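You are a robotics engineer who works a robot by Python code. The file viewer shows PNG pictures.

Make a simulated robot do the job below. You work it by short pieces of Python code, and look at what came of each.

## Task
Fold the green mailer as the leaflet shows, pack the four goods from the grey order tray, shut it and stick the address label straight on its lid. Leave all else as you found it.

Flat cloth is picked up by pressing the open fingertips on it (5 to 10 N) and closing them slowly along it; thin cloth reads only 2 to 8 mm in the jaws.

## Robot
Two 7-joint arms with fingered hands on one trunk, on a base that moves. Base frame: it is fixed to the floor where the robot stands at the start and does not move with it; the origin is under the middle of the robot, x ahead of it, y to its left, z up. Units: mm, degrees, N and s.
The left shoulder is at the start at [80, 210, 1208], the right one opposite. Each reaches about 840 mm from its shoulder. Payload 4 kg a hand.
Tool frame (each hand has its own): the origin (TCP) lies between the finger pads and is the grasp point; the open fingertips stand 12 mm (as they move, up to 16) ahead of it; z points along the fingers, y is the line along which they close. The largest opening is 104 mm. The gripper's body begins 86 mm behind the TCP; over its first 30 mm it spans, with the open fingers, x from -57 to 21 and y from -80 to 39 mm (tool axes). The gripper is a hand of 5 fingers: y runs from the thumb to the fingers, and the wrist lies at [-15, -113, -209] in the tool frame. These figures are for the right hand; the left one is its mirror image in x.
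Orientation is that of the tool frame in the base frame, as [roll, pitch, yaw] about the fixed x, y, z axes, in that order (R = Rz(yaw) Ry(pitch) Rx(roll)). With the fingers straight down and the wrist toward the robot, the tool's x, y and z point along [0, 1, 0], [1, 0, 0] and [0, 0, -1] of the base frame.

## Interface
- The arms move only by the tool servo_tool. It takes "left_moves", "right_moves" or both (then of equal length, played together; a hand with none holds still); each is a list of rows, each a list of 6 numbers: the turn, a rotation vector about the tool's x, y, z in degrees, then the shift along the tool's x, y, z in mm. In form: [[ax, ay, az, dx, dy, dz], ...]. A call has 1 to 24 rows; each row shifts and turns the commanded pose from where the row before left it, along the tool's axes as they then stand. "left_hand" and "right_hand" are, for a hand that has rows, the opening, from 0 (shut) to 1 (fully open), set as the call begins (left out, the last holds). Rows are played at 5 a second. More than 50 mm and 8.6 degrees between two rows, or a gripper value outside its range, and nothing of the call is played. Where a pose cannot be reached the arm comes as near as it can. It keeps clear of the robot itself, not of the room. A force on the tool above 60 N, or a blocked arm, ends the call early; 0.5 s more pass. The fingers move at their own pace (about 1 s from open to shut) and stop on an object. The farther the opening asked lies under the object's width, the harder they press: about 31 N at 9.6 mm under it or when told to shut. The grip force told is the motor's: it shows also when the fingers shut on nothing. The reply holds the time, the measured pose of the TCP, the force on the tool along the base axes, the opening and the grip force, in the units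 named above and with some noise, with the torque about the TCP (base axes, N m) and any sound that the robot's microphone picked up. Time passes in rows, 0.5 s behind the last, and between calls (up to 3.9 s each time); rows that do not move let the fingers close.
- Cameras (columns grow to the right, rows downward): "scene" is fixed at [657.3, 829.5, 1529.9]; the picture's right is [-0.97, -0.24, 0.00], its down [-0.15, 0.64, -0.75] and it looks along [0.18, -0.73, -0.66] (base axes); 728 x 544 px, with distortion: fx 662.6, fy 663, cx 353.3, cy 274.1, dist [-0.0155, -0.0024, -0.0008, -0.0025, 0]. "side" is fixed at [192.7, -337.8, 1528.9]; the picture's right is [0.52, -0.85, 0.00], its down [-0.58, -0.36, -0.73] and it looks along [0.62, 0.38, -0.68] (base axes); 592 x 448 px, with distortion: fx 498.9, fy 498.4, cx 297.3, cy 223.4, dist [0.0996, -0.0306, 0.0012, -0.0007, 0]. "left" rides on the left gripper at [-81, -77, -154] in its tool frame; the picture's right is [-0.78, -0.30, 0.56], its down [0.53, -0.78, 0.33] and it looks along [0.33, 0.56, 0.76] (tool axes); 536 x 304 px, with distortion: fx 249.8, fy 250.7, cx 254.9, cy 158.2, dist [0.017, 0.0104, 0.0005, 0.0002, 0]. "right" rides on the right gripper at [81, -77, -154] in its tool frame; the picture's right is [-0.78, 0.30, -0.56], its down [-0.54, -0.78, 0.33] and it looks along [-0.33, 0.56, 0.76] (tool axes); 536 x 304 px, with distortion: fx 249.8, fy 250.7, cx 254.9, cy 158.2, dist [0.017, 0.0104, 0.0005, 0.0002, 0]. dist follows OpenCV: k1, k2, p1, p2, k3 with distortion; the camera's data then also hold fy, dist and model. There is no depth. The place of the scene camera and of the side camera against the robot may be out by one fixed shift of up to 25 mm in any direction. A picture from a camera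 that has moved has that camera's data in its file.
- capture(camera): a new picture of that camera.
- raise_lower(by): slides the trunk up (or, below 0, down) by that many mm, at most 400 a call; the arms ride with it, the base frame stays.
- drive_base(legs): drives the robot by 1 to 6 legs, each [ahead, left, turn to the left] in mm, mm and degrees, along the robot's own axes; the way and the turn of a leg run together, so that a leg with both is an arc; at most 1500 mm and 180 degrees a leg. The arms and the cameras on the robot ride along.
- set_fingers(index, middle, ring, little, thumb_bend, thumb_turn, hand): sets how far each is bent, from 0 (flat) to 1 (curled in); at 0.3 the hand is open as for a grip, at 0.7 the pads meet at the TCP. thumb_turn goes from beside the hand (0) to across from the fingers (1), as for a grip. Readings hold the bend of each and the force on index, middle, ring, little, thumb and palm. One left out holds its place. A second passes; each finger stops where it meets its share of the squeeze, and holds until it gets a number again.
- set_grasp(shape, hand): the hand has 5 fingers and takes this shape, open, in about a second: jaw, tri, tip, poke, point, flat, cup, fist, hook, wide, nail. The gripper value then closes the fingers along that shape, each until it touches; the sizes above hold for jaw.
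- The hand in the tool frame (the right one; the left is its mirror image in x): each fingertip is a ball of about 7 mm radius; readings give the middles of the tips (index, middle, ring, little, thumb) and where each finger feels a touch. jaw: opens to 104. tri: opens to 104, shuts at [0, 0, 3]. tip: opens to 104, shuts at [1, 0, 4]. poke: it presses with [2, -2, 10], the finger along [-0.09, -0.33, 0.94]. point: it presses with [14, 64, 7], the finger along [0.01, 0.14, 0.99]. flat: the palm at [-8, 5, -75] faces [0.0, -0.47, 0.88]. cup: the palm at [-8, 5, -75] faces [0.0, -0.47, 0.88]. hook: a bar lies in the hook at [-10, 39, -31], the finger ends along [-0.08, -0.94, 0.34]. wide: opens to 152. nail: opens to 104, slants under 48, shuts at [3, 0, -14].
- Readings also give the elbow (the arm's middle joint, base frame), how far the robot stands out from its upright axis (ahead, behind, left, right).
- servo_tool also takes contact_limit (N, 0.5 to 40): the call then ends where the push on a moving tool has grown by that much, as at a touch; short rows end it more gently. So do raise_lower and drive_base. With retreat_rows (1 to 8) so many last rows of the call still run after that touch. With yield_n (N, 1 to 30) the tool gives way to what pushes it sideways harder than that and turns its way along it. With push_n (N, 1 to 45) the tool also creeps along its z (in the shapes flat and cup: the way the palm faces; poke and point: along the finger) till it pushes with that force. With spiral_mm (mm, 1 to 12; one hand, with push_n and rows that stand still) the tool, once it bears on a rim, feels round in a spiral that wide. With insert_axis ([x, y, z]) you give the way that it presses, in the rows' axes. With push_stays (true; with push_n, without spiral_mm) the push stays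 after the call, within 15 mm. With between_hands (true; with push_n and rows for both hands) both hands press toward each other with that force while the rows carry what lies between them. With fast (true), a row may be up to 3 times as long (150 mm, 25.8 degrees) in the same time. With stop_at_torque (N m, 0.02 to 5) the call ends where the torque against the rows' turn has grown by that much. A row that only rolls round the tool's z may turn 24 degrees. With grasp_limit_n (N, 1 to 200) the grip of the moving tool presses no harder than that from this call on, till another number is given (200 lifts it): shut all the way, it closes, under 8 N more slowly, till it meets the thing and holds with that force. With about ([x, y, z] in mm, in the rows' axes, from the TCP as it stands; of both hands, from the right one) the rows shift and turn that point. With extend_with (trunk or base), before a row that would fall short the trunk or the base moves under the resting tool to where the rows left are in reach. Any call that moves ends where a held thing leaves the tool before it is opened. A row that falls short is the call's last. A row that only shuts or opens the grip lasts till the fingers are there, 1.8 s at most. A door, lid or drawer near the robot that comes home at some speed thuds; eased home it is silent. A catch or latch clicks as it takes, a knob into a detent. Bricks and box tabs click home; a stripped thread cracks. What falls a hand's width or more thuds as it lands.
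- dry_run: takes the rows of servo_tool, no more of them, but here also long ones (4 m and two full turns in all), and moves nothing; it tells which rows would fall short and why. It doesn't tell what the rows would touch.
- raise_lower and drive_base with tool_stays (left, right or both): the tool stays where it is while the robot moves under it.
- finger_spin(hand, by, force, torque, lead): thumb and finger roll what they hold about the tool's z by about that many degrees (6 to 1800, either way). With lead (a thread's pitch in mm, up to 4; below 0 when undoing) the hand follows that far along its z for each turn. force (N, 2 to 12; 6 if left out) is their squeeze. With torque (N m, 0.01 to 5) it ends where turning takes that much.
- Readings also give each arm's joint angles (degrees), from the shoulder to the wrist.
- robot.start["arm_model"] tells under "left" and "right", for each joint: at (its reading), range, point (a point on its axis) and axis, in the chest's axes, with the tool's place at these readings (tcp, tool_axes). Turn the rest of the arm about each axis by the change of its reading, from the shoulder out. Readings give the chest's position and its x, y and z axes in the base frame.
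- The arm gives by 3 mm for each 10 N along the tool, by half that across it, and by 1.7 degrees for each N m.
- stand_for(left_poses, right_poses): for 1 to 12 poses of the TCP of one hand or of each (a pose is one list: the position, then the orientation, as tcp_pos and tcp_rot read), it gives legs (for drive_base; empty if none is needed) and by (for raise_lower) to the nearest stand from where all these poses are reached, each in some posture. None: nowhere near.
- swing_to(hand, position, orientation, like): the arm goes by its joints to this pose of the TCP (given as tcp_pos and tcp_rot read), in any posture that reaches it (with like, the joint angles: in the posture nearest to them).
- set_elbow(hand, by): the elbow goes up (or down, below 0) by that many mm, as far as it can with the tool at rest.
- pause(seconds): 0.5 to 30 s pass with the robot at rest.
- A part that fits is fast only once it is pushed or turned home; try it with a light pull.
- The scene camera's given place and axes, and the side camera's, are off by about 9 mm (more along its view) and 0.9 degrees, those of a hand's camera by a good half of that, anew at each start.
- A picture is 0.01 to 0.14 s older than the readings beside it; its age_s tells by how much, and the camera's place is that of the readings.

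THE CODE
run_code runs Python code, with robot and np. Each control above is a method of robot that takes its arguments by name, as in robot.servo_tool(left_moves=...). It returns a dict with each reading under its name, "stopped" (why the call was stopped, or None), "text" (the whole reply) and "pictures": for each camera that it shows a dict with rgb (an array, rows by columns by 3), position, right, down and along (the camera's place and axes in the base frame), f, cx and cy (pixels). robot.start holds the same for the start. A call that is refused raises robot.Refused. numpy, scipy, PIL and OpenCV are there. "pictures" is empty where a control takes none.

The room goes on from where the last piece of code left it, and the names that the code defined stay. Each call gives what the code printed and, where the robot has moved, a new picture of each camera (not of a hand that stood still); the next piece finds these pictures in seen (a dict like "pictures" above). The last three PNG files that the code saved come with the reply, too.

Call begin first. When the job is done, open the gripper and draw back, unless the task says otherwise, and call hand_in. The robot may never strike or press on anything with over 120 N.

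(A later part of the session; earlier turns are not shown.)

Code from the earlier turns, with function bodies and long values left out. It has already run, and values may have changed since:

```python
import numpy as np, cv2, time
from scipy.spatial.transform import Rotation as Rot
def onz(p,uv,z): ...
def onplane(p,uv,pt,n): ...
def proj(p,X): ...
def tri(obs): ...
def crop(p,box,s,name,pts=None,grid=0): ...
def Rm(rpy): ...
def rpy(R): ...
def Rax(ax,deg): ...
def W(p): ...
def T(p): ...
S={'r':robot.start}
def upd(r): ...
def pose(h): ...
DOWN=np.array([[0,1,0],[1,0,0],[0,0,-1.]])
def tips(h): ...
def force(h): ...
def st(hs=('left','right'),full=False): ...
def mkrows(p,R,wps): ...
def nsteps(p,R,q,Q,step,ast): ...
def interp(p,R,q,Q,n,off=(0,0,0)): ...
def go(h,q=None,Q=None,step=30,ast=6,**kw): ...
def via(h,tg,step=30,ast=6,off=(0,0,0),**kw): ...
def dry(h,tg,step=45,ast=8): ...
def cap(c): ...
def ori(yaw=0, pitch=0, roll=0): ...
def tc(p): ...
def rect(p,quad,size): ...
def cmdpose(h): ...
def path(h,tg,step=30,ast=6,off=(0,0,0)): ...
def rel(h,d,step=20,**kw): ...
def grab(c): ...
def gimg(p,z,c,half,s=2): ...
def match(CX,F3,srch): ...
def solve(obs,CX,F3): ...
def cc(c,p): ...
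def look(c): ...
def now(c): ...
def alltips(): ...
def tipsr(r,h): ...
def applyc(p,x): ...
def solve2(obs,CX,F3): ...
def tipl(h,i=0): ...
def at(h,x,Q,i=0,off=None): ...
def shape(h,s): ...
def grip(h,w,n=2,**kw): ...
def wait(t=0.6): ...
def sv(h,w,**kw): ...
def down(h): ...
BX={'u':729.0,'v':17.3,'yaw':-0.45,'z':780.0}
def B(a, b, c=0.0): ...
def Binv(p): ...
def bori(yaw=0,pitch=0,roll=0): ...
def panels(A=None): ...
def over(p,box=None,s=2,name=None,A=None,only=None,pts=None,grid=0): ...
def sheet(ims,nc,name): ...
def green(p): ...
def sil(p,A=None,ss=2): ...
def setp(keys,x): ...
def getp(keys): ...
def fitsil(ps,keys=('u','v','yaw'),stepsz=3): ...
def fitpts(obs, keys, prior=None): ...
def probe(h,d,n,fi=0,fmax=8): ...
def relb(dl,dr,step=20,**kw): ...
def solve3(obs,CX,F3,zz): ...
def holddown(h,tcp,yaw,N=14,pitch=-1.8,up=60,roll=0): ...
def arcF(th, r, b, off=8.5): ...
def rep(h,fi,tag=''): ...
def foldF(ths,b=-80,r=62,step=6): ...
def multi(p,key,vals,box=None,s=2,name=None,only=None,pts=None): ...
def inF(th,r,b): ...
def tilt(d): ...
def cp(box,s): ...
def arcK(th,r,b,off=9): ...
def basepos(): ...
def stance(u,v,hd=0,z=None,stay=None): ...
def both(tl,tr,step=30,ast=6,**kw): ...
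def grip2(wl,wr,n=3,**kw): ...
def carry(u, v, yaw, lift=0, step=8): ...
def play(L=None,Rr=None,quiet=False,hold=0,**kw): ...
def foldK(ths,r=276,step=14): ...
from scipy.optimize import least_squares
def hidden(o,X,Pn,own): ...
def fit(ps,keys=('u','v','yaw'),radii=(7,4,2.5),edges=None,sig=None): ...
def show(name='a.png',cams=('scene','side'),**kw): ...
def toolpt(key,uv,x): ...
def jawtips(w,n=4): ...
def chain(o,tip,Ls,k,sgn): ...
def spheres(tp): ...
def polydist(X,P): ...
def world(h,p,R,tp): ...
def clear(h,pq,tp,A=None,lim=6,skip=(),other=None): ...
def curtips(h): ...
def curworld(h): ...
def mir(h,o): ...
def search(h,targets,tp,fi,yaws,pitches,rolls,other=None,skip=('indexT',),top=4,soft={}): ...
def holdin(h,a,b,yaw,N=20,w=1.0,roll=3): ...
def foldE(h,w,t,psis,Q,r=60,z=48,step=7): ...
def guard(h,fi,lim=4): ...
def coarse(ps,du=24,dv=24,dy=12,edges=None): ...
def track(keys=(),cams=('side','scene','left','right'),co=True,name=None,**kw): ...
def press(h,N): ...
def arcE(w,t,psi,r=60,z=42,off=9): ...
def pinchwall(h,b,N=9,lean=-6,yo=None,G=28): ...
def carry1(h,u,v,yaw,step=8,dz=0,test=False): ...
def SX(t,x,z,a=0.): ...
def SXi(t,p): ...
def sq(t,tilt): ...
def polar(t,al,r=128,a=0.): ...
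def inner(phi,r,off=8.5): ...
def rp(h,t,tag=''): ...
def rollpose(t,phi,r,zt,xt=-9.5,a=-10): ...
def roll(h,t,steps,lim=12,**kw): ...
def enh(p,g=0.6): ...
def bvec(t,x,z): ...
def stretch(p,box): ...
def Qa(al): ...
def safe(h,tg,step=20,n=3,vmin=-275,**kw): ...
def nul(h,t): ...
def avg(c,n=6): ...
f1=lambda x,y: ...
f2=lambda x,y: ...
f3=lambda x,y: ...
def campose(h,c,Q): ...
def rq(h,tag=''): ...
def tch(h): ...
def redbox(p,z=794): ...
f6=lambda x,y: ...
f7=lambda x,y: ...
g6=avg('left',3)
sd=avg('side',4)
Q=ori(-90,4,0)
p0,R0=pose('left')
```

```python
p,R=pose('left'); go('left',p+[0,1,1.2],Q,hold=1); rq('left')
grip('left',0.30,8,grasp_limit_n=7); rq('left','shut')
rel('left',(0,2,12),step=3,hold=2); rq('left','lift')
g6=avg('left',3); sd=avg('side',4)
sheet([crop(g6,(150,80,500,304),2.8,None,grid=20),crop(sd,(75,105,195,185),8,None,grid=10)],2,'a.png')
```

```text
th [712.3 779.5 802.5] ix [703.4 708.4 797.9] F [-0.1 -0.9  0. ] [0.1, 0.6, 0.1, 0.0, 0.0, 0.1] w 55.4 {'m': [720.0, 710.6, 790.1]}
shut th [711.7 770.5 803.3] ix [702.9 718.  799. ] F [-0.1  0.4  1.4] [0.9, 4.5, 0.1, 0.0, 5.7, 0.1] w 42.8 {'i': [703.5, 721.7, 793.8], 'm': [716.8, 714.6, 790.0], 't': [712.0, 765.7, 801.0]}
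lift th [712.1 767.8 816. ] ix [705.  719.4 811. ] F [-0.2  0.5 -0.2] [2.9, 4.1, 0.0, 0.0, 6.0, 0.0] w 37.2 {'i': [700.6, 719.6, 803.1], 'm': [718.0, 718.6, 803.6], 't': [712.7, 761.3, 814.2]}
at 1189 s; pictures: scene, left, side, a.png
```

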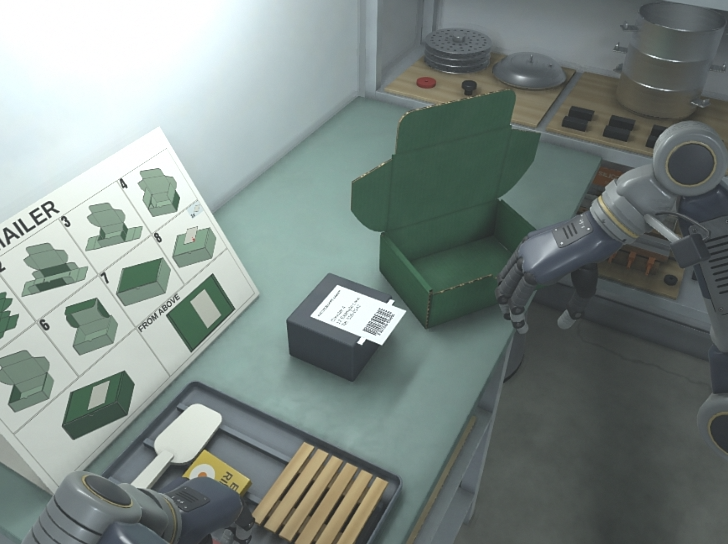

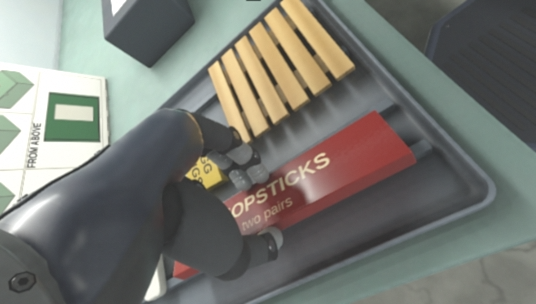

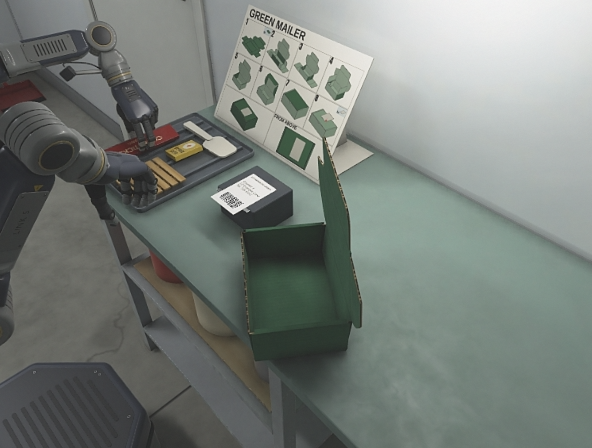

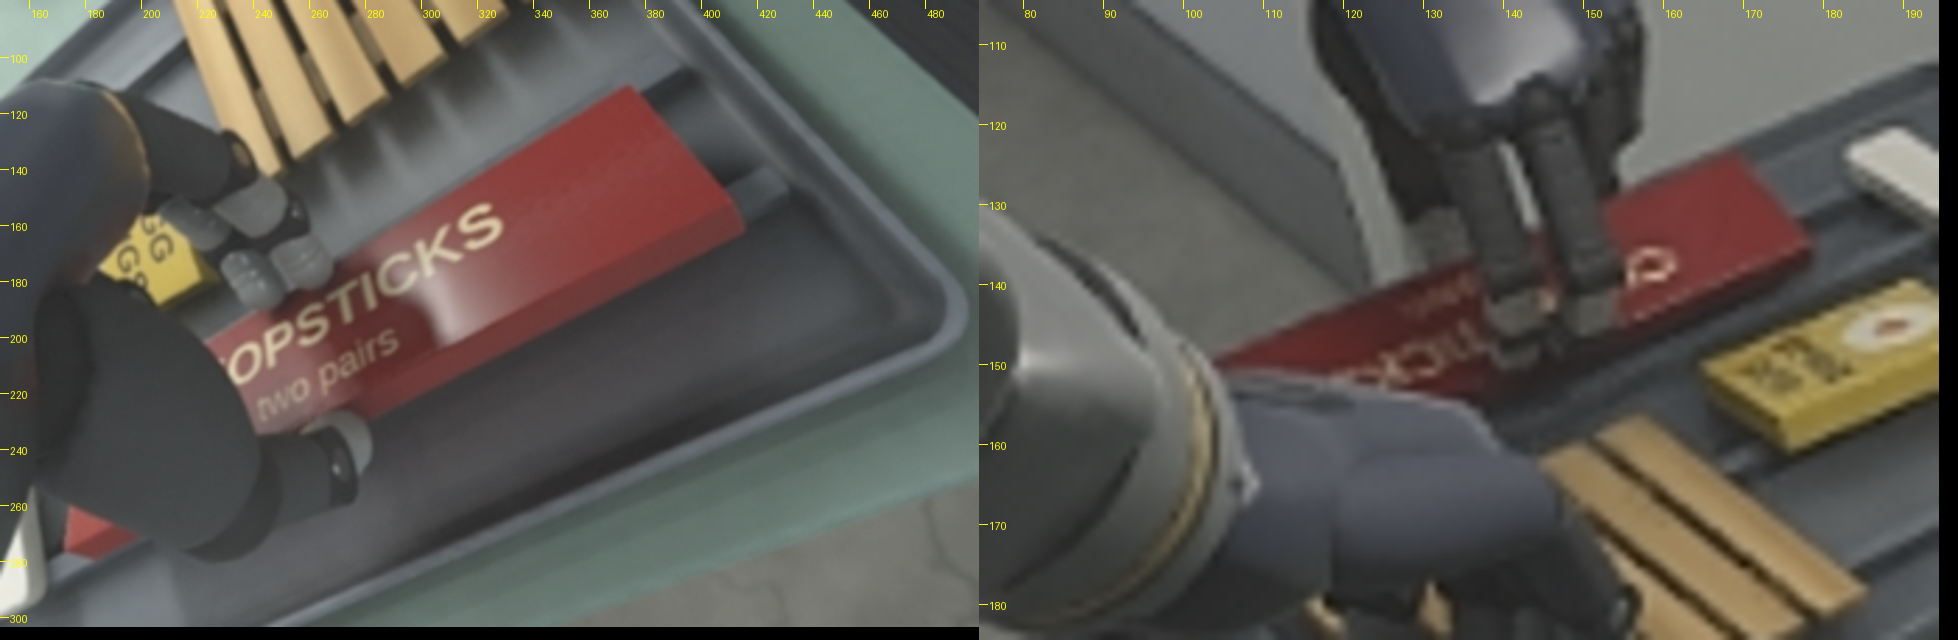

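```python
a,e=tri([f6(65,549),f7(1733,150)]); print('far L top',a,e)
print('far R top',onplane(*f7(1813,243),(a[0],0,0),(1,0,0)))
# near end: solve the tilt from the known section 45 x 12.5
obs=[(f6(630,84),(-22.5,6.25)),(f6(736,205),(22.5,6.25)),(f6(746,231),(22.5,-6.25))]
def res(x):
    c,s=np.cos(np.radians(x[3])),np.sin(np.radians(x[3]))
    return np.concatenate([proj(p,[x[0],x[1]+y*c-z*s,x[2]+y*s+z*c])[0]-uv for (p,uv),(y,z) in obs]+[[(x[0]-610)*0.3]])
s_=least_squares(res,[610,742,805,18]); print(s_.x,res(s_.x))
print('rib1',onz(*f6(763,166),789.5),onz(*f6(790,188),789.5),'rib2 L',onz(*f6(690,66),789.5))
```

```text
far L top [808.7 755.9 818.9] [1.3, 1.3]
far R top [808.7 717.2 800.9]
[609.3 737.3 791.3  12.9] [-0.5  0.3  0.3  0.1  0.1 -0.3 -0.2]
rib1 [597.9 749.2 789.5] [596.8 756.7 789.5] rib2 L [595.2 717.5 789.5]
at 1189 s; pictures: none, as the robot has not moved
```

```python
p,R=cmdpose('left'); c=np.array([710,738.5,804.5]); off=R.T@(c-p)
Q2=Rax('x',-20)@R
via('left',[at('left',(710,736.5,804),Q2,off=off)],ast=3,step=3,off=off,hold=1); rq('left','level')
g6=avg('left',2); sd=avg('side',3)
p0,R0=pose('left')
for i in range(1,9):
    go('left',p0+[0,0,-1.5*i],Q2,hold=1); rq('left',i)
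    if force('left')[2]>1.2: break
g7=avg('left',2)
sheet([crop(g6,(150,80,500,304),2.8,None,grid=20),crop(sd,(75,105,195,185),8,None,grid=10),crop(g7,(150,80,500,304),2.8,None,grid=20),crop(avg('side',3),(75,105,195,185),8,None,grid=10)],2,'a.png')
```

```text
level th [712.1 769.3 805.3] ix [705.  722.8 816.8] F [0.3 0.1 0.3] [2.8, 3.8, 0.0, 0.0, 6.0, 0.1] w 37.8 {'i': [700.8, 719.5, 810.9], 'm': [717.2, 719.6, 809.9], 't': [712.0, 763.7, 804.0]}
1 th [712.2 768.8 803.4] ix [705.3 722.3 815.1] F [-0.4  0.3 -0.5] [2.8, 3.8, 0.1, 0.0, 6.1, 0.1] w 37.8 {'i': [699.8, 719.9, 808.7], 'm': [717.9, 719.4, 808.0], 't': [711.7, 763.4, 802.8]}
2 th [711.3 770.9 801.1] ix [703.2 723.  814.7] F [ 0.3  0.1 -0.1] [2.3, 4.5, 0.0, 0.0, 6.0, 0.0] w 35.1 {'i': [698.5, 720.0, 807.2], 'm': [717.1, 720.9, 808.7], 't': [711.1, 765.3, 802.4]}
3 th [714.2 769.7 798.8] ix [705.8 722.3 811.9] F [-0.7  0.2 -0.3] [2.4, 4.1, 0.0, 0.0, 5.9, 0.1] w 35.0 {'i': [702.3, 719.7, 804.0], 'm': [718.9, 719.9, 804.8], 't': [713.6, 764.1, 799.5]}
4 th [713.4 770.7 797.4] ix [705.5 723.2 810.2] F [-0.1 -0.5 -0.1] [2.3, 4.3, 0.0, 0.0, 6.1, 0.0] w 35.0 {'i': [701.1, 720.4, 802.1], 'm': [719.1, 720.7, 802.7], 't': [712.8, 764.9, 798.2]}
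5 th [713.1 770.4 798.7] ix [704.9 722.9 811.5] F [-1.1 -0.2  1.2] [2.9, 4.9, 0.0, 0.0, 6.3, 0.0] w 34.9 {'i': [700.1, 720.4, 803.1], 'm': [717.2, 719.6, 803.9], 't': [712.7, 765.1, 799.3]}
6 th [713.5 769.5 796.1] ix [705.2 722.1 809.2] F [-2.4 -0.3  7.4] [3.4, 5.7, 0.0, 0.0, 7.3, 0.0] w 34.9 {'i': [701.1, 719.4, 802.3], 'm': [719.4, 718.4, 803.5], 't': [712.9, 764.5, 796.8]}
at 1195 s; pictures: scene, left, side, a.png
```

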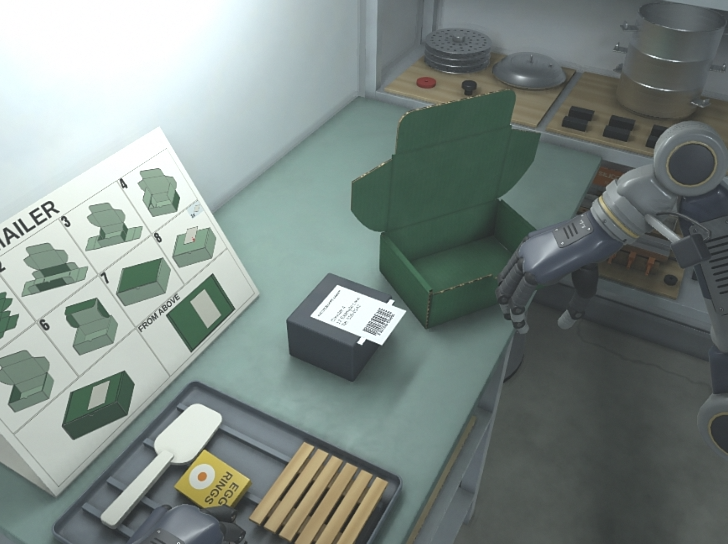

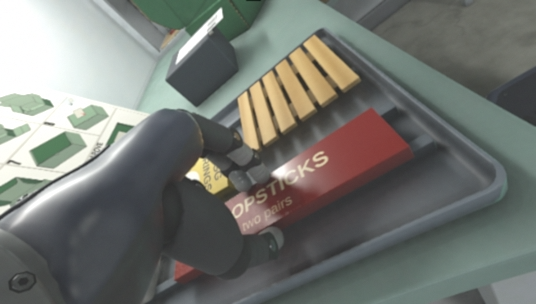

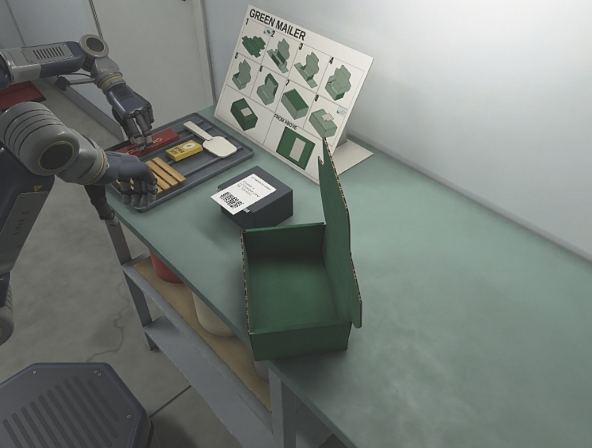

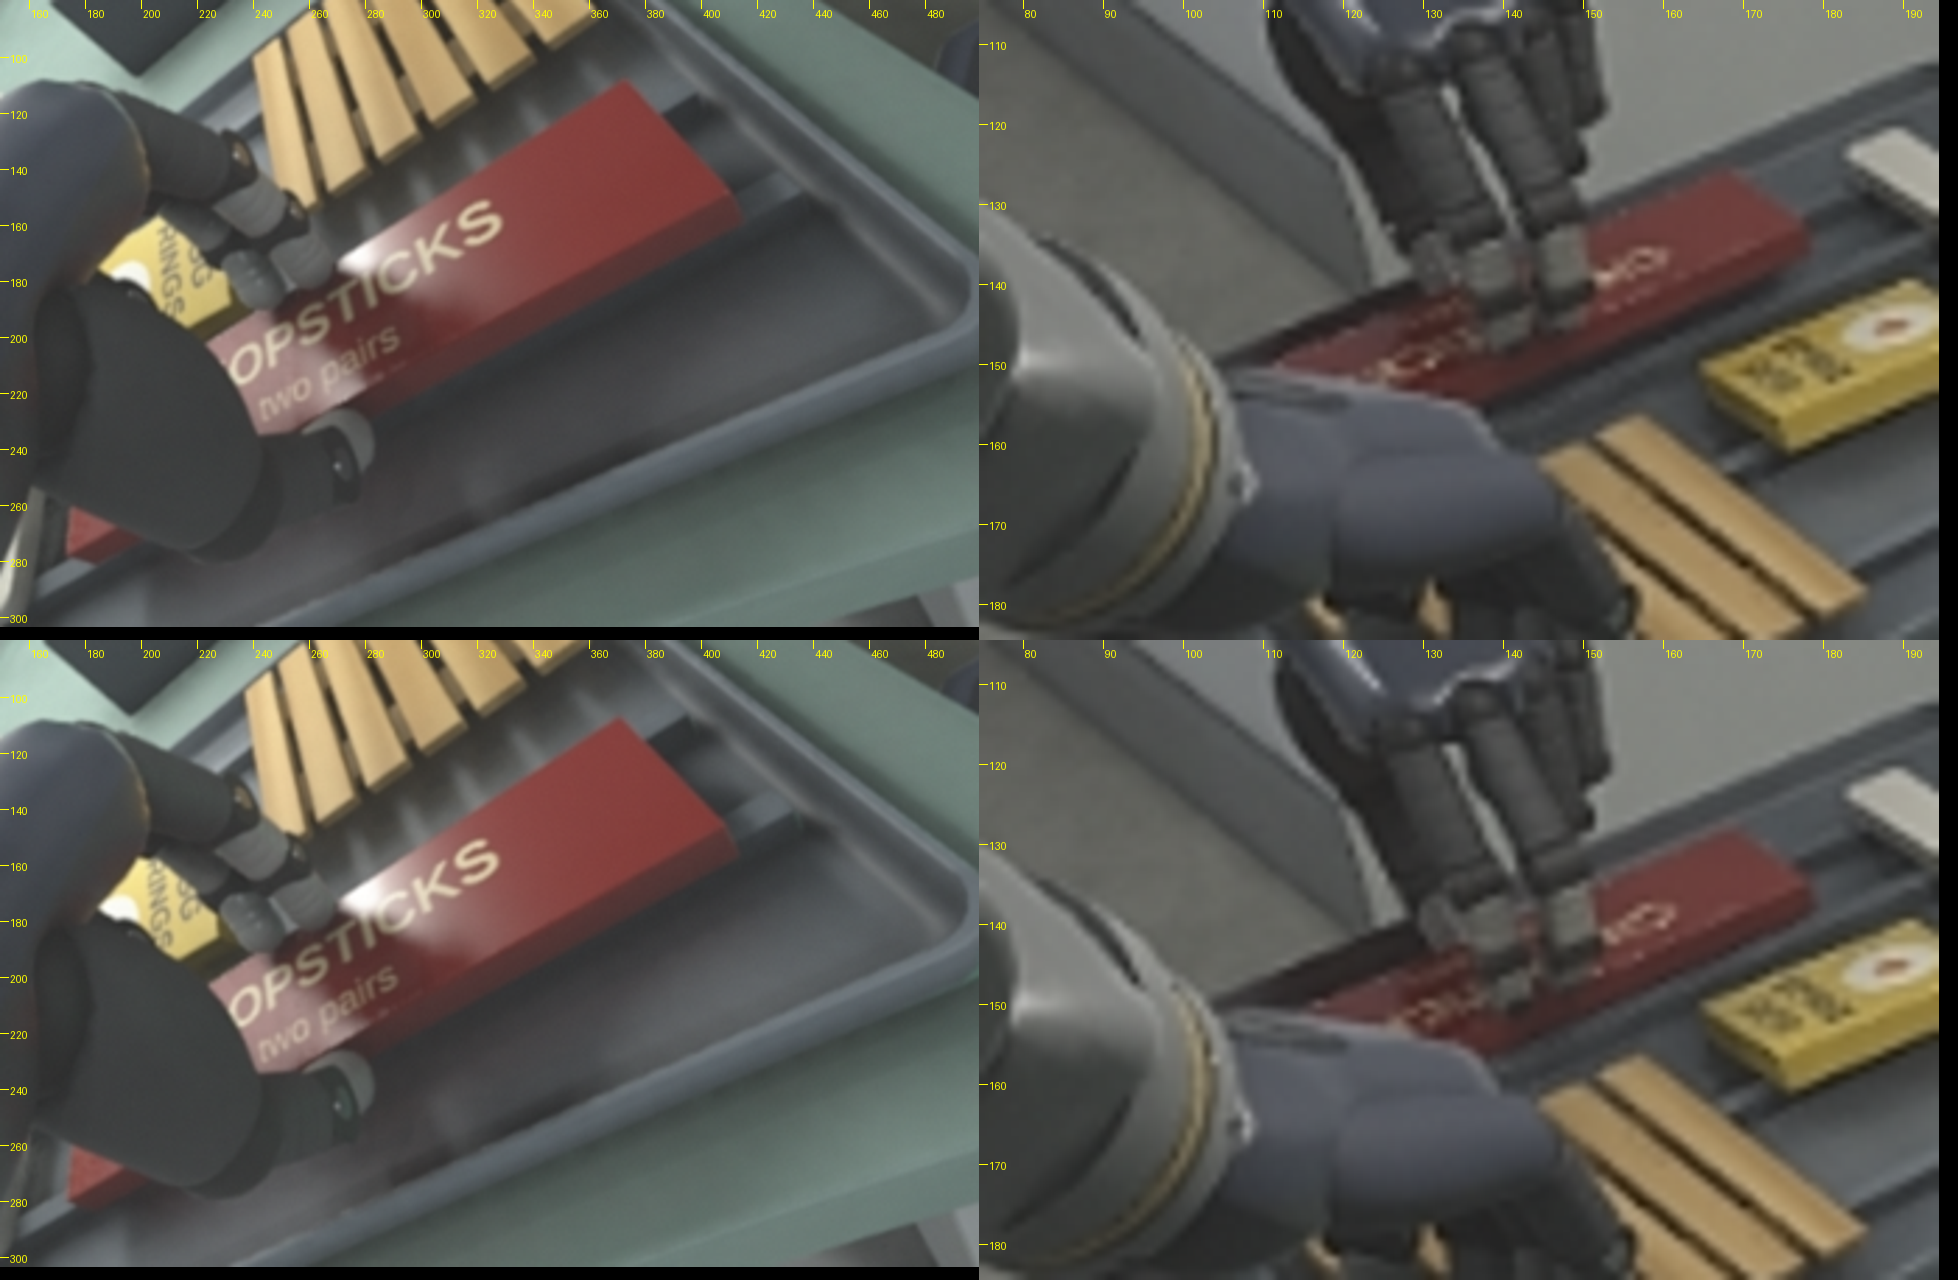

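```python
f8=lambda x,y:(g7,(150+x/2.8-.5,80+(y-640)/2.8-.5))
print(onz(*f8(621,716),802),onz(*f8(724,824),802),onz(*f8(68,1197),802))
p,R=pose('left')
via('left',[(p+[0,0,3],Q2),(p+[0,-5,3],Q2),(p+[0,-5,0.6],Q2)],step=2,hold=1); rq('left')
rel('left',(0,0,0.5),hold=4,left_hand=0.6); rq('left','open')
rel('left',(0,0,22),step=5,hold=1)
g6=avg('left',2); sd=avg('side',3)
sheet([crop(g6,(150,80,500,304),2.8,None,grid=20),crop(sd,(75,105,195,185),8,None,grid=10)],2,'a.png')
```

```text
[611.3 716.7 802. ] [611.6 760.8 802. ] [814.  759.7 802. ]
 th [712.1 764.5 796.6] ix [701.9 716.4 809.4] F [-0.3 -0.1  1.5] [3.1, 4.4, 0.0, 0.0, 6.4, 0.1] w 34.7 {'i': [699.5, 715.1, 801.9], 'm': [716.5, 713.3, 801.9], 't': [711.2, 758.4, 798.2]}
open th [712.5 779.  793.3] ix [702.7 703.8 814.6] F [0.4 0.7 0.1] [0.0, 0.0, 0.0, 0.1, 0.1, 0.0] w 62.2 {}
at 1200 s; pictures: scene, left, side, a.png
```

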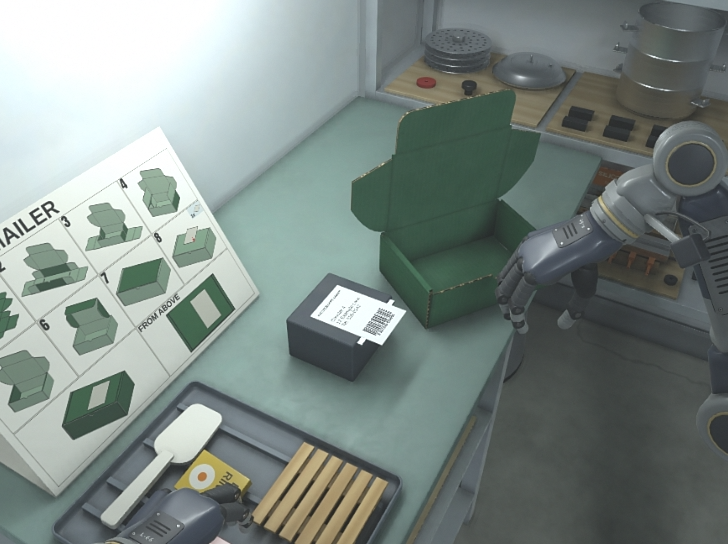

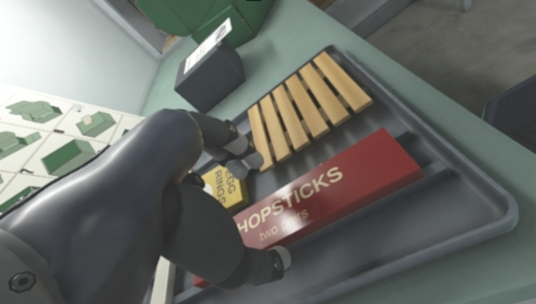

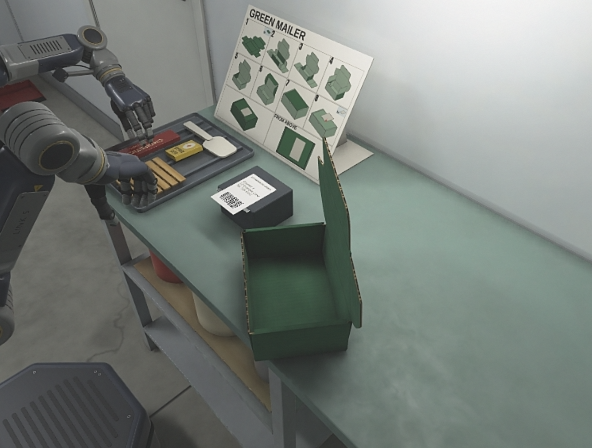

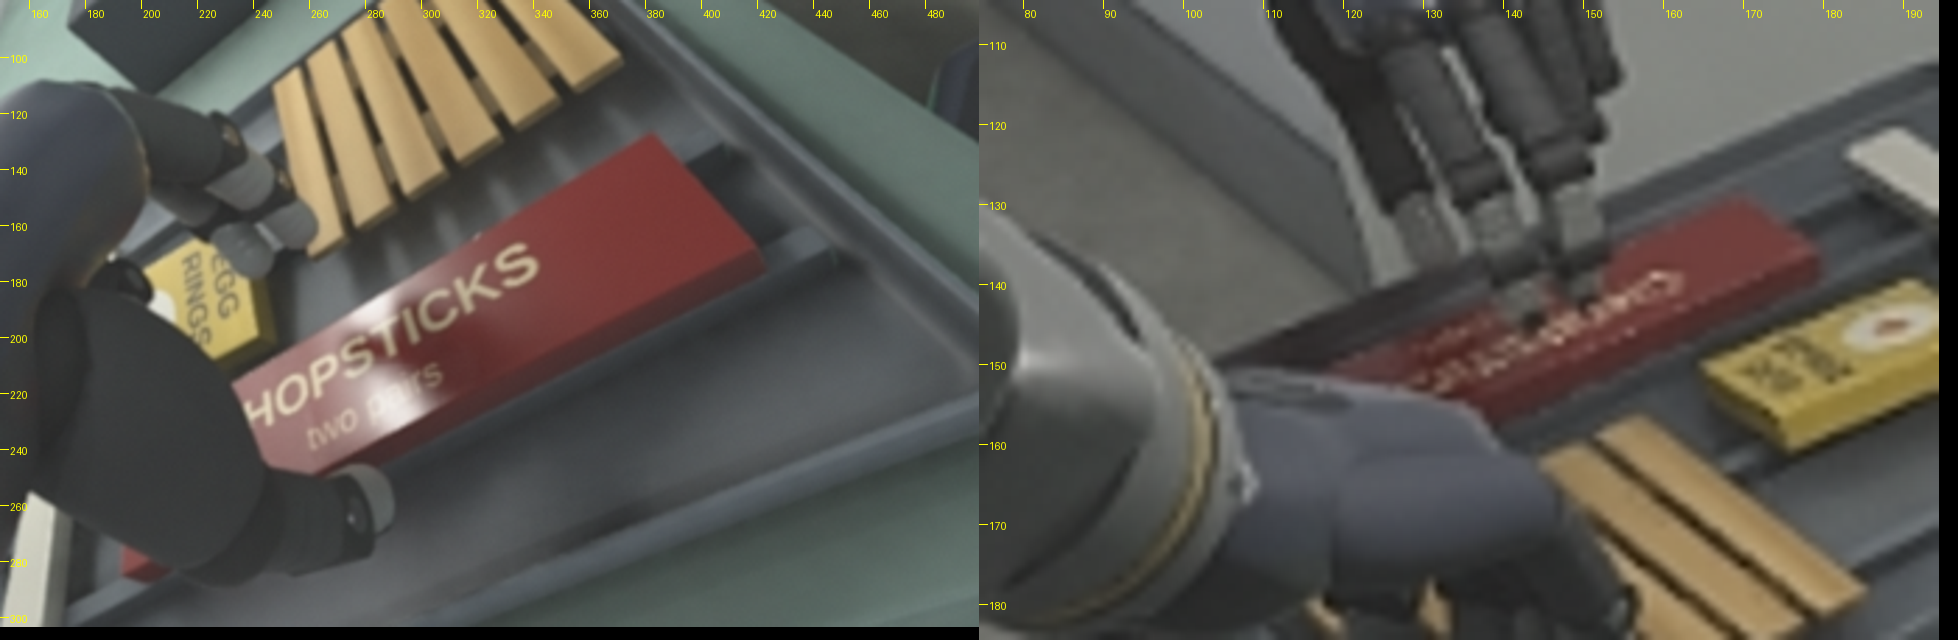

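```python
a=onz(*f6(655,131),802); b=onz(*f6(757,250),802); c=onz(*f6(122,572),802); print(a,b,c)
vc=(a[1]+b[1])/2+(c[1]-b[1])/2; yw=np.degrees(np.arctan2(c[1]-b[1],c[0]-b[0])); print(vc,yw)
Q=ori(-90+yw,0,0)
via('left',[((710,vc,828),Q),((710,vc,799.3),Q)],step=6,hold=2,left_hand=0.57); rq('left')
grip('left',0.25,8,grasp_limit_n=10); rq('left','shut')
rel('left',(0,0,30),step=5,hold=1); rq('left','lift')
g6=avg('left',2); sd=avg('side',3)
sheet([crop(g6,(150,80,500,304),2.8,None,grid=20),crop(sd,(75,105,195,185),8,None,grid=10)],2,'a.png')
```

```text
[610.  712.4 802. ] [611.4 757.9 802. ] [812.9 754.7 802. ]
733.5264684997001 -0.923045158459789
 th [710.8 771.  795.7] ix [701.1 697.2 794.9] F [ 0.5 -0.2  0.3] [0.0, 0.0, 0.0, 0.1, 0.0, 0.1] w 59.0 {}
shut th [710.4 761.2 796.9] ix [702.  706.2 795.2] F [-0.   1.6  1. ] [4.8, 3.9, 0.0, 0.0, 9.6, 0.0] w 39.4 {'i': [701.6, 712.2, 795.1], 'm': [719.3, 712.0, 795.9], 't': [710.2, 757.5, 795.9]}
lift th [710.3 761.  826.8] ix [701.8 706.  825.1] F [ 0.3 -0.7 -0.3] [4.8, 4.1, 0.0, 0.0, 9.1, 0.1] w 39.3 {'i': [701.4, 711.4, 825.7], 'm': [718.7, 711.0, 825.5], 't': [710.5, 756.3, 826.8]}
at 1206 s; pictures: scene, left, side, a.png
```

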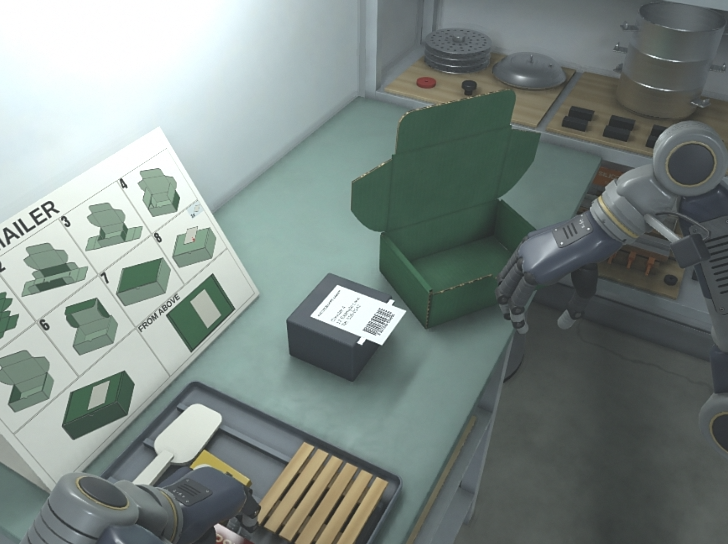

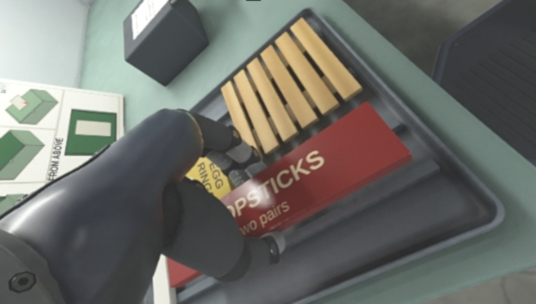

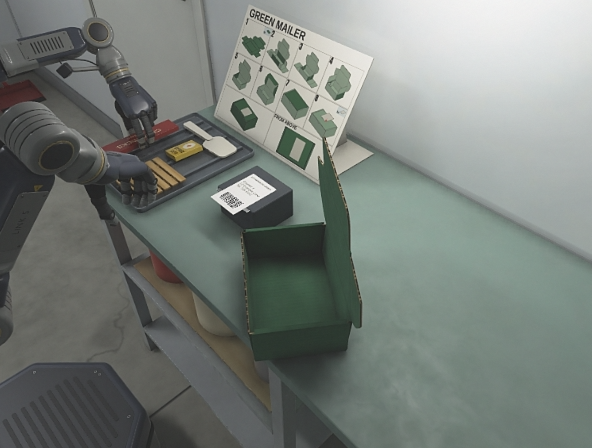

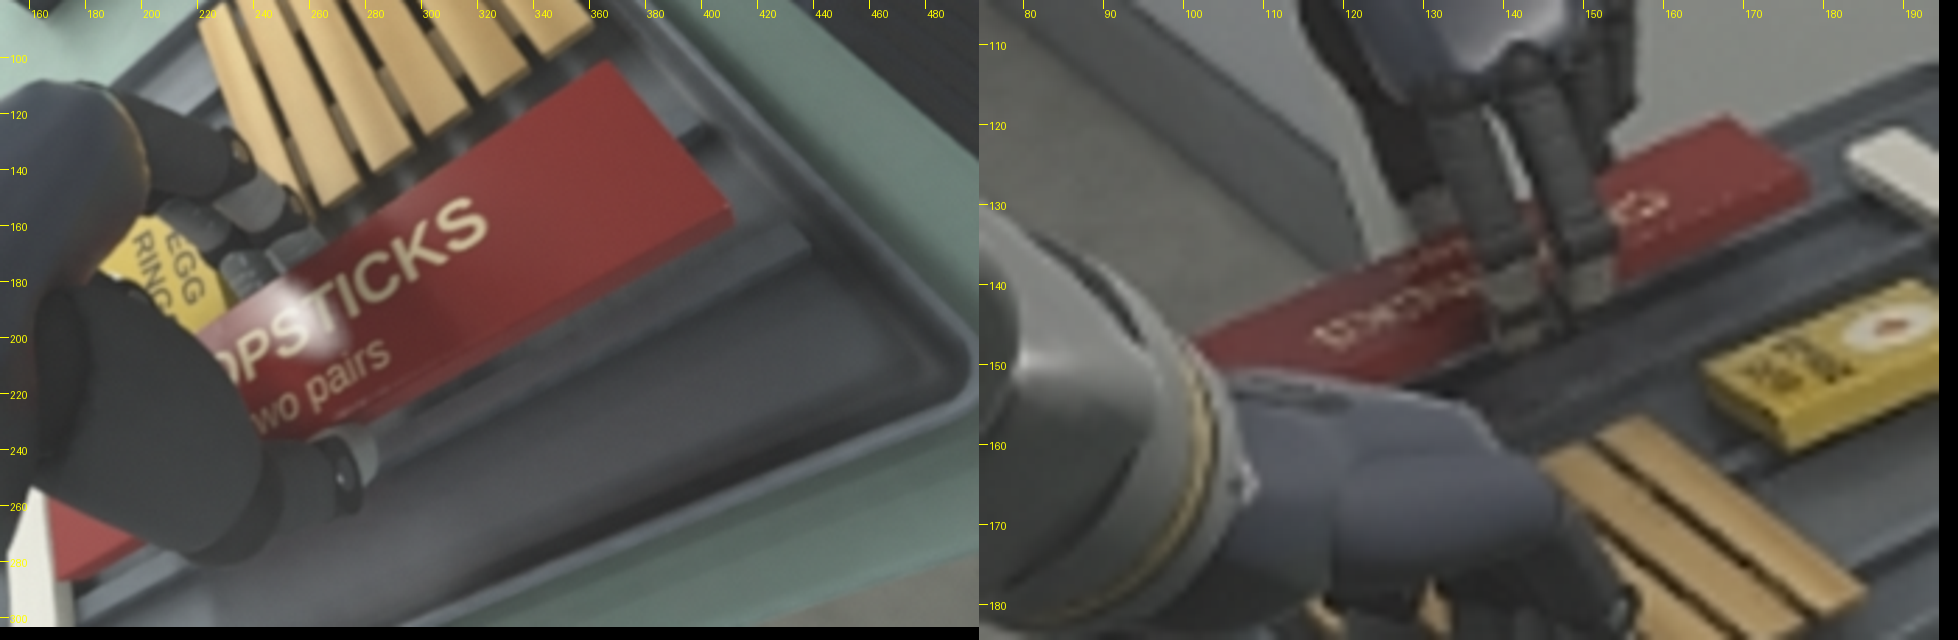

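```python
p,R=pose('left')
HELD={'c':R.T@(np.array([711.4,733.5,825.8])-p),'R':R.T@Rax('z',-0.9)}; print(HELD)
via('left',[((700,735,960),R),((540,790,980),ori(-30,0,0))],step=22,ast=4); rq('left')
stance(126,116,0); rq('left'); st()
track(('F','K','L'),co=False)
Qp=bori(8,0,20); via('right',[(B(-90,-42,150),Qp)])
pinchwall('right',-42,N=0,yo=8)
track(('F',),co=False)
rel('right',(0,0,1),hold=1)
carry1('right',660,100,-16); track(co=True)
carry1('right',657,70,0); track(('F','K','L'),co=True); st()
```

```text
{'c': array([ 1.4, -0.1,  3.8]), 'R': array([[ 1.,  0.,  0.],
       [ 0., -1., -0.],
       [ 0.,  0., -1.]])}
 th [517.  804.5 976.2] ix [559.5 769.3 975.4] F [ 0.6 -0.2 -0.7] [4.8, 4.5, 0.0, 0.1, 9.4, 0.0] w 38.6 {'i': [555.3, 771.6, 975.1], 'm': [564.3, 787.6, 975.0], 't': [521.7, 802.5, 975.5]}
base [ 127.9  118.1    0.3 1219.4]
 th [464.  363.8 975.4] ix [506.4 328.5 974.8] F [-0.2 -0.9 -0.4] [4.8, 4.6, 0.0, 0.1, 9.5, 0.0] w 38.6 {'i': [502.0, 330.7, 974.7], 'm': [511.3, 346.4, 973.9], 't': [467.4, 361.4, 975.9]}
L p [487.7 350.  978.3] rot [ -0.5  -0.1 -30.2] F [-0.2 -0.9 -0.4] w 38.6 ff [4.8, 4.6, 0.0, 0.1, 9.5, 0.0]
R p [442.2 -67.5 960.1] rot [-0.1  0.6 30.3] F [-0.5 -1.  -0.3] w 36.5 ff [0.0, 0.1, 0.1, 0.1, 0.0, 0.0]
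fit {'u': 666.4, 'v': 139.7, 'yaw': -35.9, 'F': 85.2, 'K': 88.3, 'L': 5.5} n [104, 139, 72, 70] med 0.48
R p [577.5 151.6 835.6] rot [ 19.9  -0.2 -28.2] F [-0.2  0.   0.3] w 0.0 ff [16.3, 6.3, 4.4, 0.0, 26.8, 0.0]
fit {'u': 667.0, 'v': 140.1, 'yaw': -36.3, 'F': 84.6} n [80, 136, 64, 53] med 0.44
coarse {'u': np.float64(664.0), 'v': np.float64(88.0), 'yaw': np.float64(-17.0), 'z': 780.0}
fit {'u': 662.0, 'v': 92.7, 'yaw': -18.0} n [75, 129, 70, 40] med 0.54
coarse {'u': np.float64(657.0), 'v': np.float64(70.0), 'yaw': np.float64(-1.0), 'z': 780.0}
fit {'u': 656.4, 'v': 70.0, 'yaw': -0.8, 'F': 85.3, 'K': 88.4, 'L': 5.4} n [37, 70, 42, 37] med 0.45
L p [488.1 349.7 980.3] rot [ -0.4  -0.1 -30.2] F [-0.4  0.2  0.1] w 38.9 ff [5.2, 3.9, 0.0, 0.1, 9.1, 0.0]
R p [575.   28.8 837.8] rot [20.3 -0.6 10.1] F [0.6 0.3 0.6] w 0.0 ff [19.2, 4.9, 2.4, 0.1, 26.2, 0.0]
at 1230 s; pictures: scene, right, left, side
```

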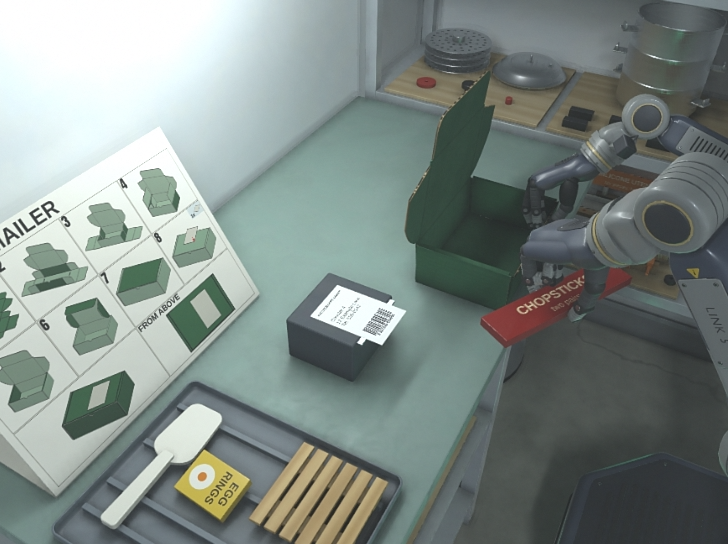

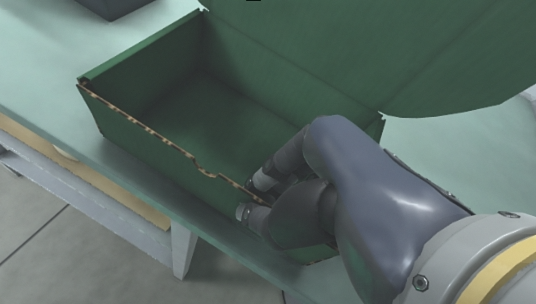

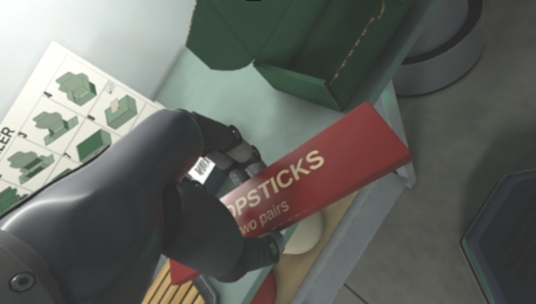

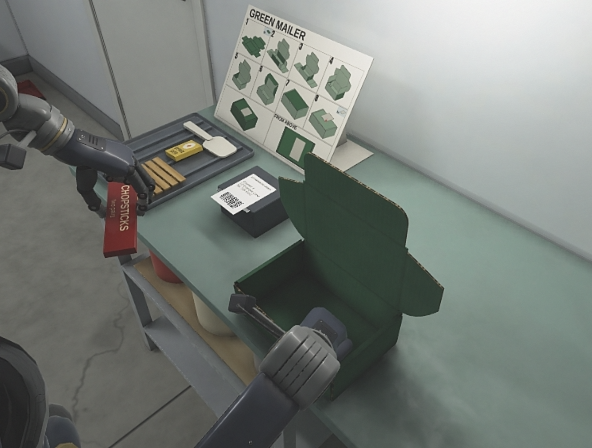

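```python
rel('right',(0,0,-1.5),hold=1); grip('right',0.45,4,grasp_limit_n=200); rel('right',(0,0,85)); go('right',(500,-130,950),ori(30,0,0))
track(('F','K','L'),co=False)
def boxpts(c,R,dims): return np.array([c+R@(np.array([i,j,k])*np.array(dims)/2) for i in (-1,1) for j in (-1,1) for k in (-1,1)])
def heldpts(h,dims,pq=None):
    p,R=pq or pose(h); return boxpts(p+R@HELD['c'],R@HELD['R'],dims)
CH=(200,45,12.5)
for pitch in (0,-8):
  for a in (5,15,25,35):
    Q=bori(0,pitch,0); pq=at('left',B(a,0,8.5+3.2*(pitch!=0)),Q,off=HELD['c'])
    print(pitch,a,{k:v for k,v in clear('left',pq,jawtips(0.52,2),lim=10).items() if 'base' not in k and 'table' not in k})
X=heldpts('left',CH)
sheet([crop(look('scene'),(450,220,660,380),4,None,pts=X),crop(look('side'),(60,150,200,290),4.5,None,pts=X)],2,'a.png')
```

```text
fit {'u': 657.9, 'v': 69.7, 'yaw': -0.5, 'F': 82.1, 'K': 90.8, 'L': 3.4} n [49, 75, 50, 67] med 0.51
0 5 {'middle-K': 9}
0 15 {'index-K': 7, 'middle-K': -1, 'middle-L': 8}
0 25 {'index-K': -3, 'indexT-K': 9, 'middle-K': -9, 'middleT-K': 9, 'index-L': 4, 'middle-L': 1}
0 35 {'index-K': -9, 'indexT-K': -1, 'middle-K': -8, 'middleT-K': -1, 'ring-K': 4, 'index-L': -5, 'middle-L': -9, 'ring-L': 3, 'palm-L': 2}
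-8 5 {}
-8 15 {'middle-K': 5}
-8 25 {'index-K': 3, 'indexT-K': 9, 'middle-K': -5, 'middleT-K': 9, 'index-L': 9, 'middle-L': 3}
-8 35 {'index-K': -7, 'indexT-K': -1, 'middle-K': -8, 'middleT-K': -1, 'index-L': -1, 'middle-L': -7}
at 1236 s; pictures: scene, right, side, a.png
```

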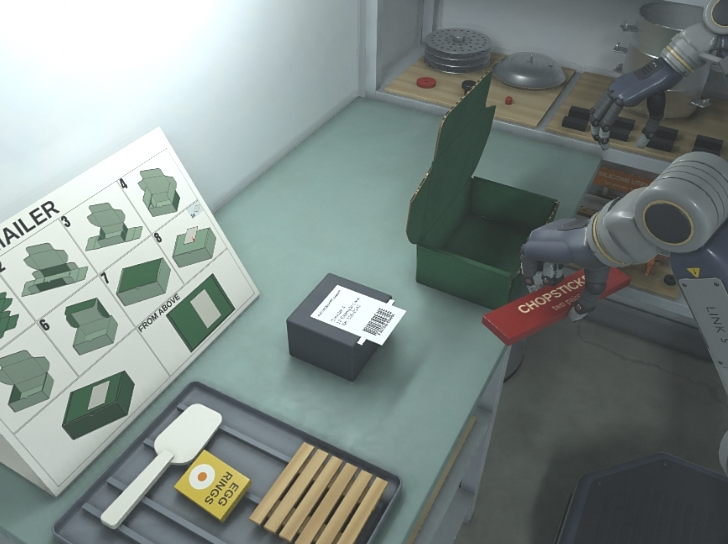

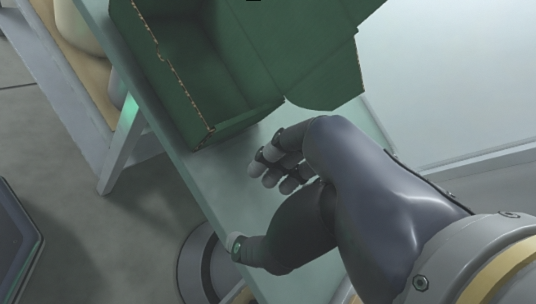

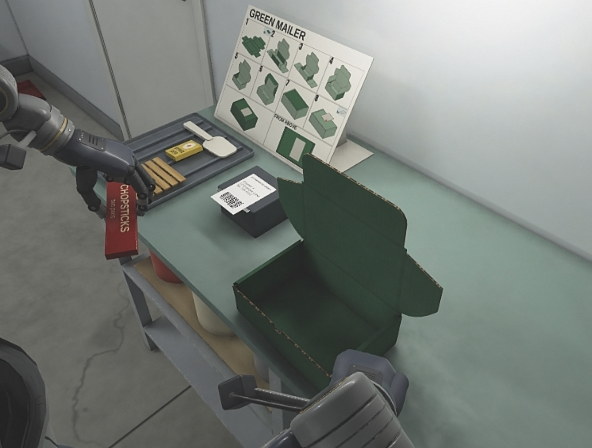

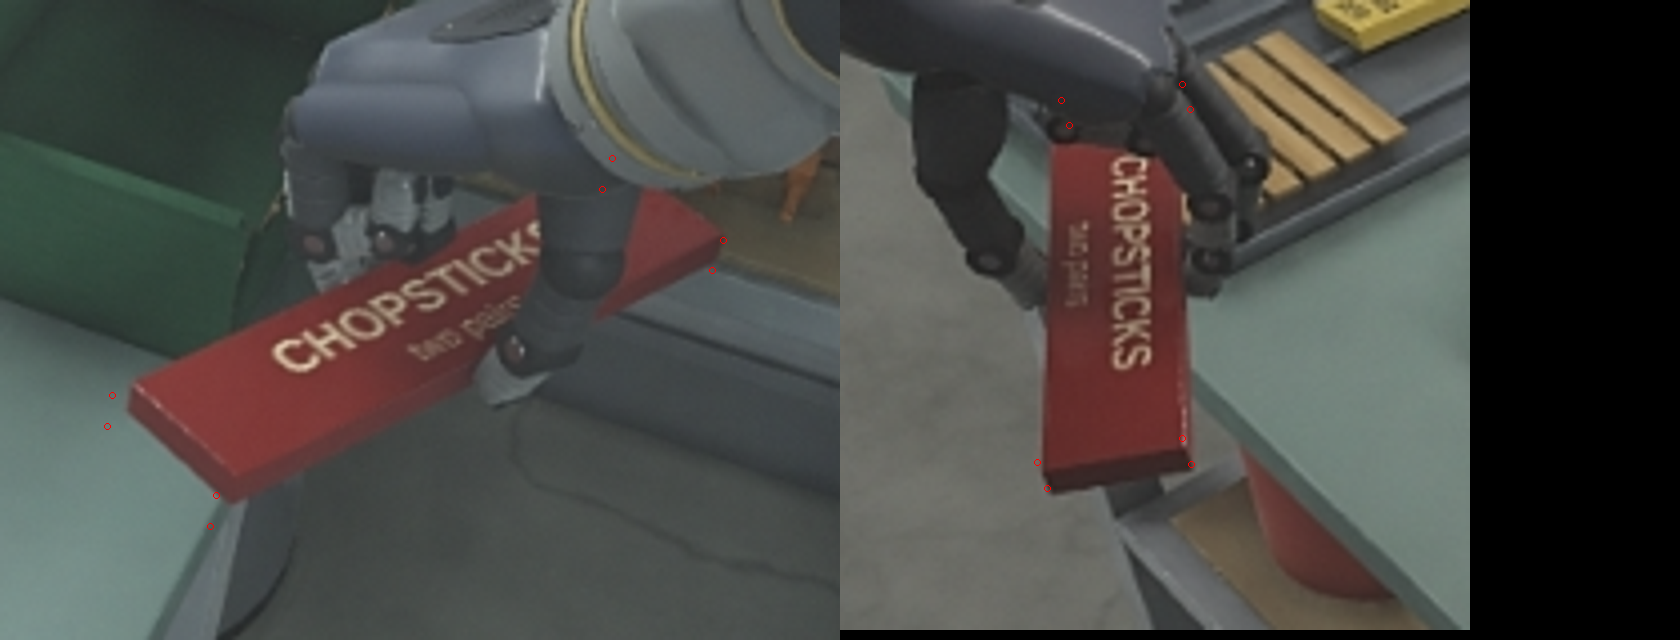

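```python
sc=look('scene'); sd=look('side')
fa=lambda x,y:(sc,(450+x/4-.5,220+y/4-.5)); fb=lambda x,y:(sd,(60+(x-840)/4.5-.5,150+y/4.5-.5))
def fitheld(h,obs):
    p,R=pose(h); c0=HELD['c'].copy(); R0=HELD['R'].copy()
    def res(x):
        Rr=R@R0@Rot.from_rotvec(np.radians(x[3:])).as_matrix(); c=p+R@(c0+x[:3])
        return np.concatenate([proj(pc,c+Rr@np.array(o,float))[0]-uv for (pc,uv),o in obs]+[x*0.1])
    s=least_squares(res,np.zeros(6)+1e-3,diff_step=None); print('held fit',s.x,'res',res(s.x)[:-6])
    HELD['c']=c0+s.x[:3]; HELD['R']=R0@Rot.from_rotvec(np.radians(s.x[3:])).as_matrix()
fitheld('left',[(fa(134,384),(100,-22.5,6.25)),(fa(234,477),(100,22.5,6.25)),(fa(232,504),(100,22.5,-6.25)),(fa(127,409),(100,-22.5,-6.25)),(fa(722,236),(-100,22.5,6.25)),
 (fb(1043,468),(-100,22.5,6.25)),(fb(1190,447),(-100,-22.5,6.25)),(fb(1052,494),(-100,22.5,-6.25)),(fb(1193,471),(-100,-22.5,-6.25))])
Q=Rax('z',90+BX['yaw'])@HELD['R'].T; print(rpy(Q@DOWN.T))
via('left',[at('left',B(-60,120,190),ori(-10,0,0),off=HELD['c']),at('left',B(-15,0,150),Q,off=HELD['c']),at('left',B(-5,0,95),Q,off=HELD['c'])],step=20,ast=4,hold=2)
X=heldpts('left',CH); print([Binv(x) for x in X[::2]])
show('a.png',cams=('scene','side','left','right'),pts=X)
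```

```text
held fit [-2.1 -1.2 -3.7  1.7 -2.9  1.5] res [-1.2 -1.1  1.4 -0.6 -0.   0.9 -1.   0.9  0.9  0.1 -0.1  0.3 -0.2 -0.3 -0.1  0.2  0.8 -0. ]
[-2.8 -1.6 -1.7]
[array([  17.6, -100.9,   86.5]), array([ -27.4, -100.7,   86.7]), array([18.4, 99.1, 87. ]), array([-26.6,  99.3,  87.2])]
at 1241 s; pictures: scene, left, side, a.png
```

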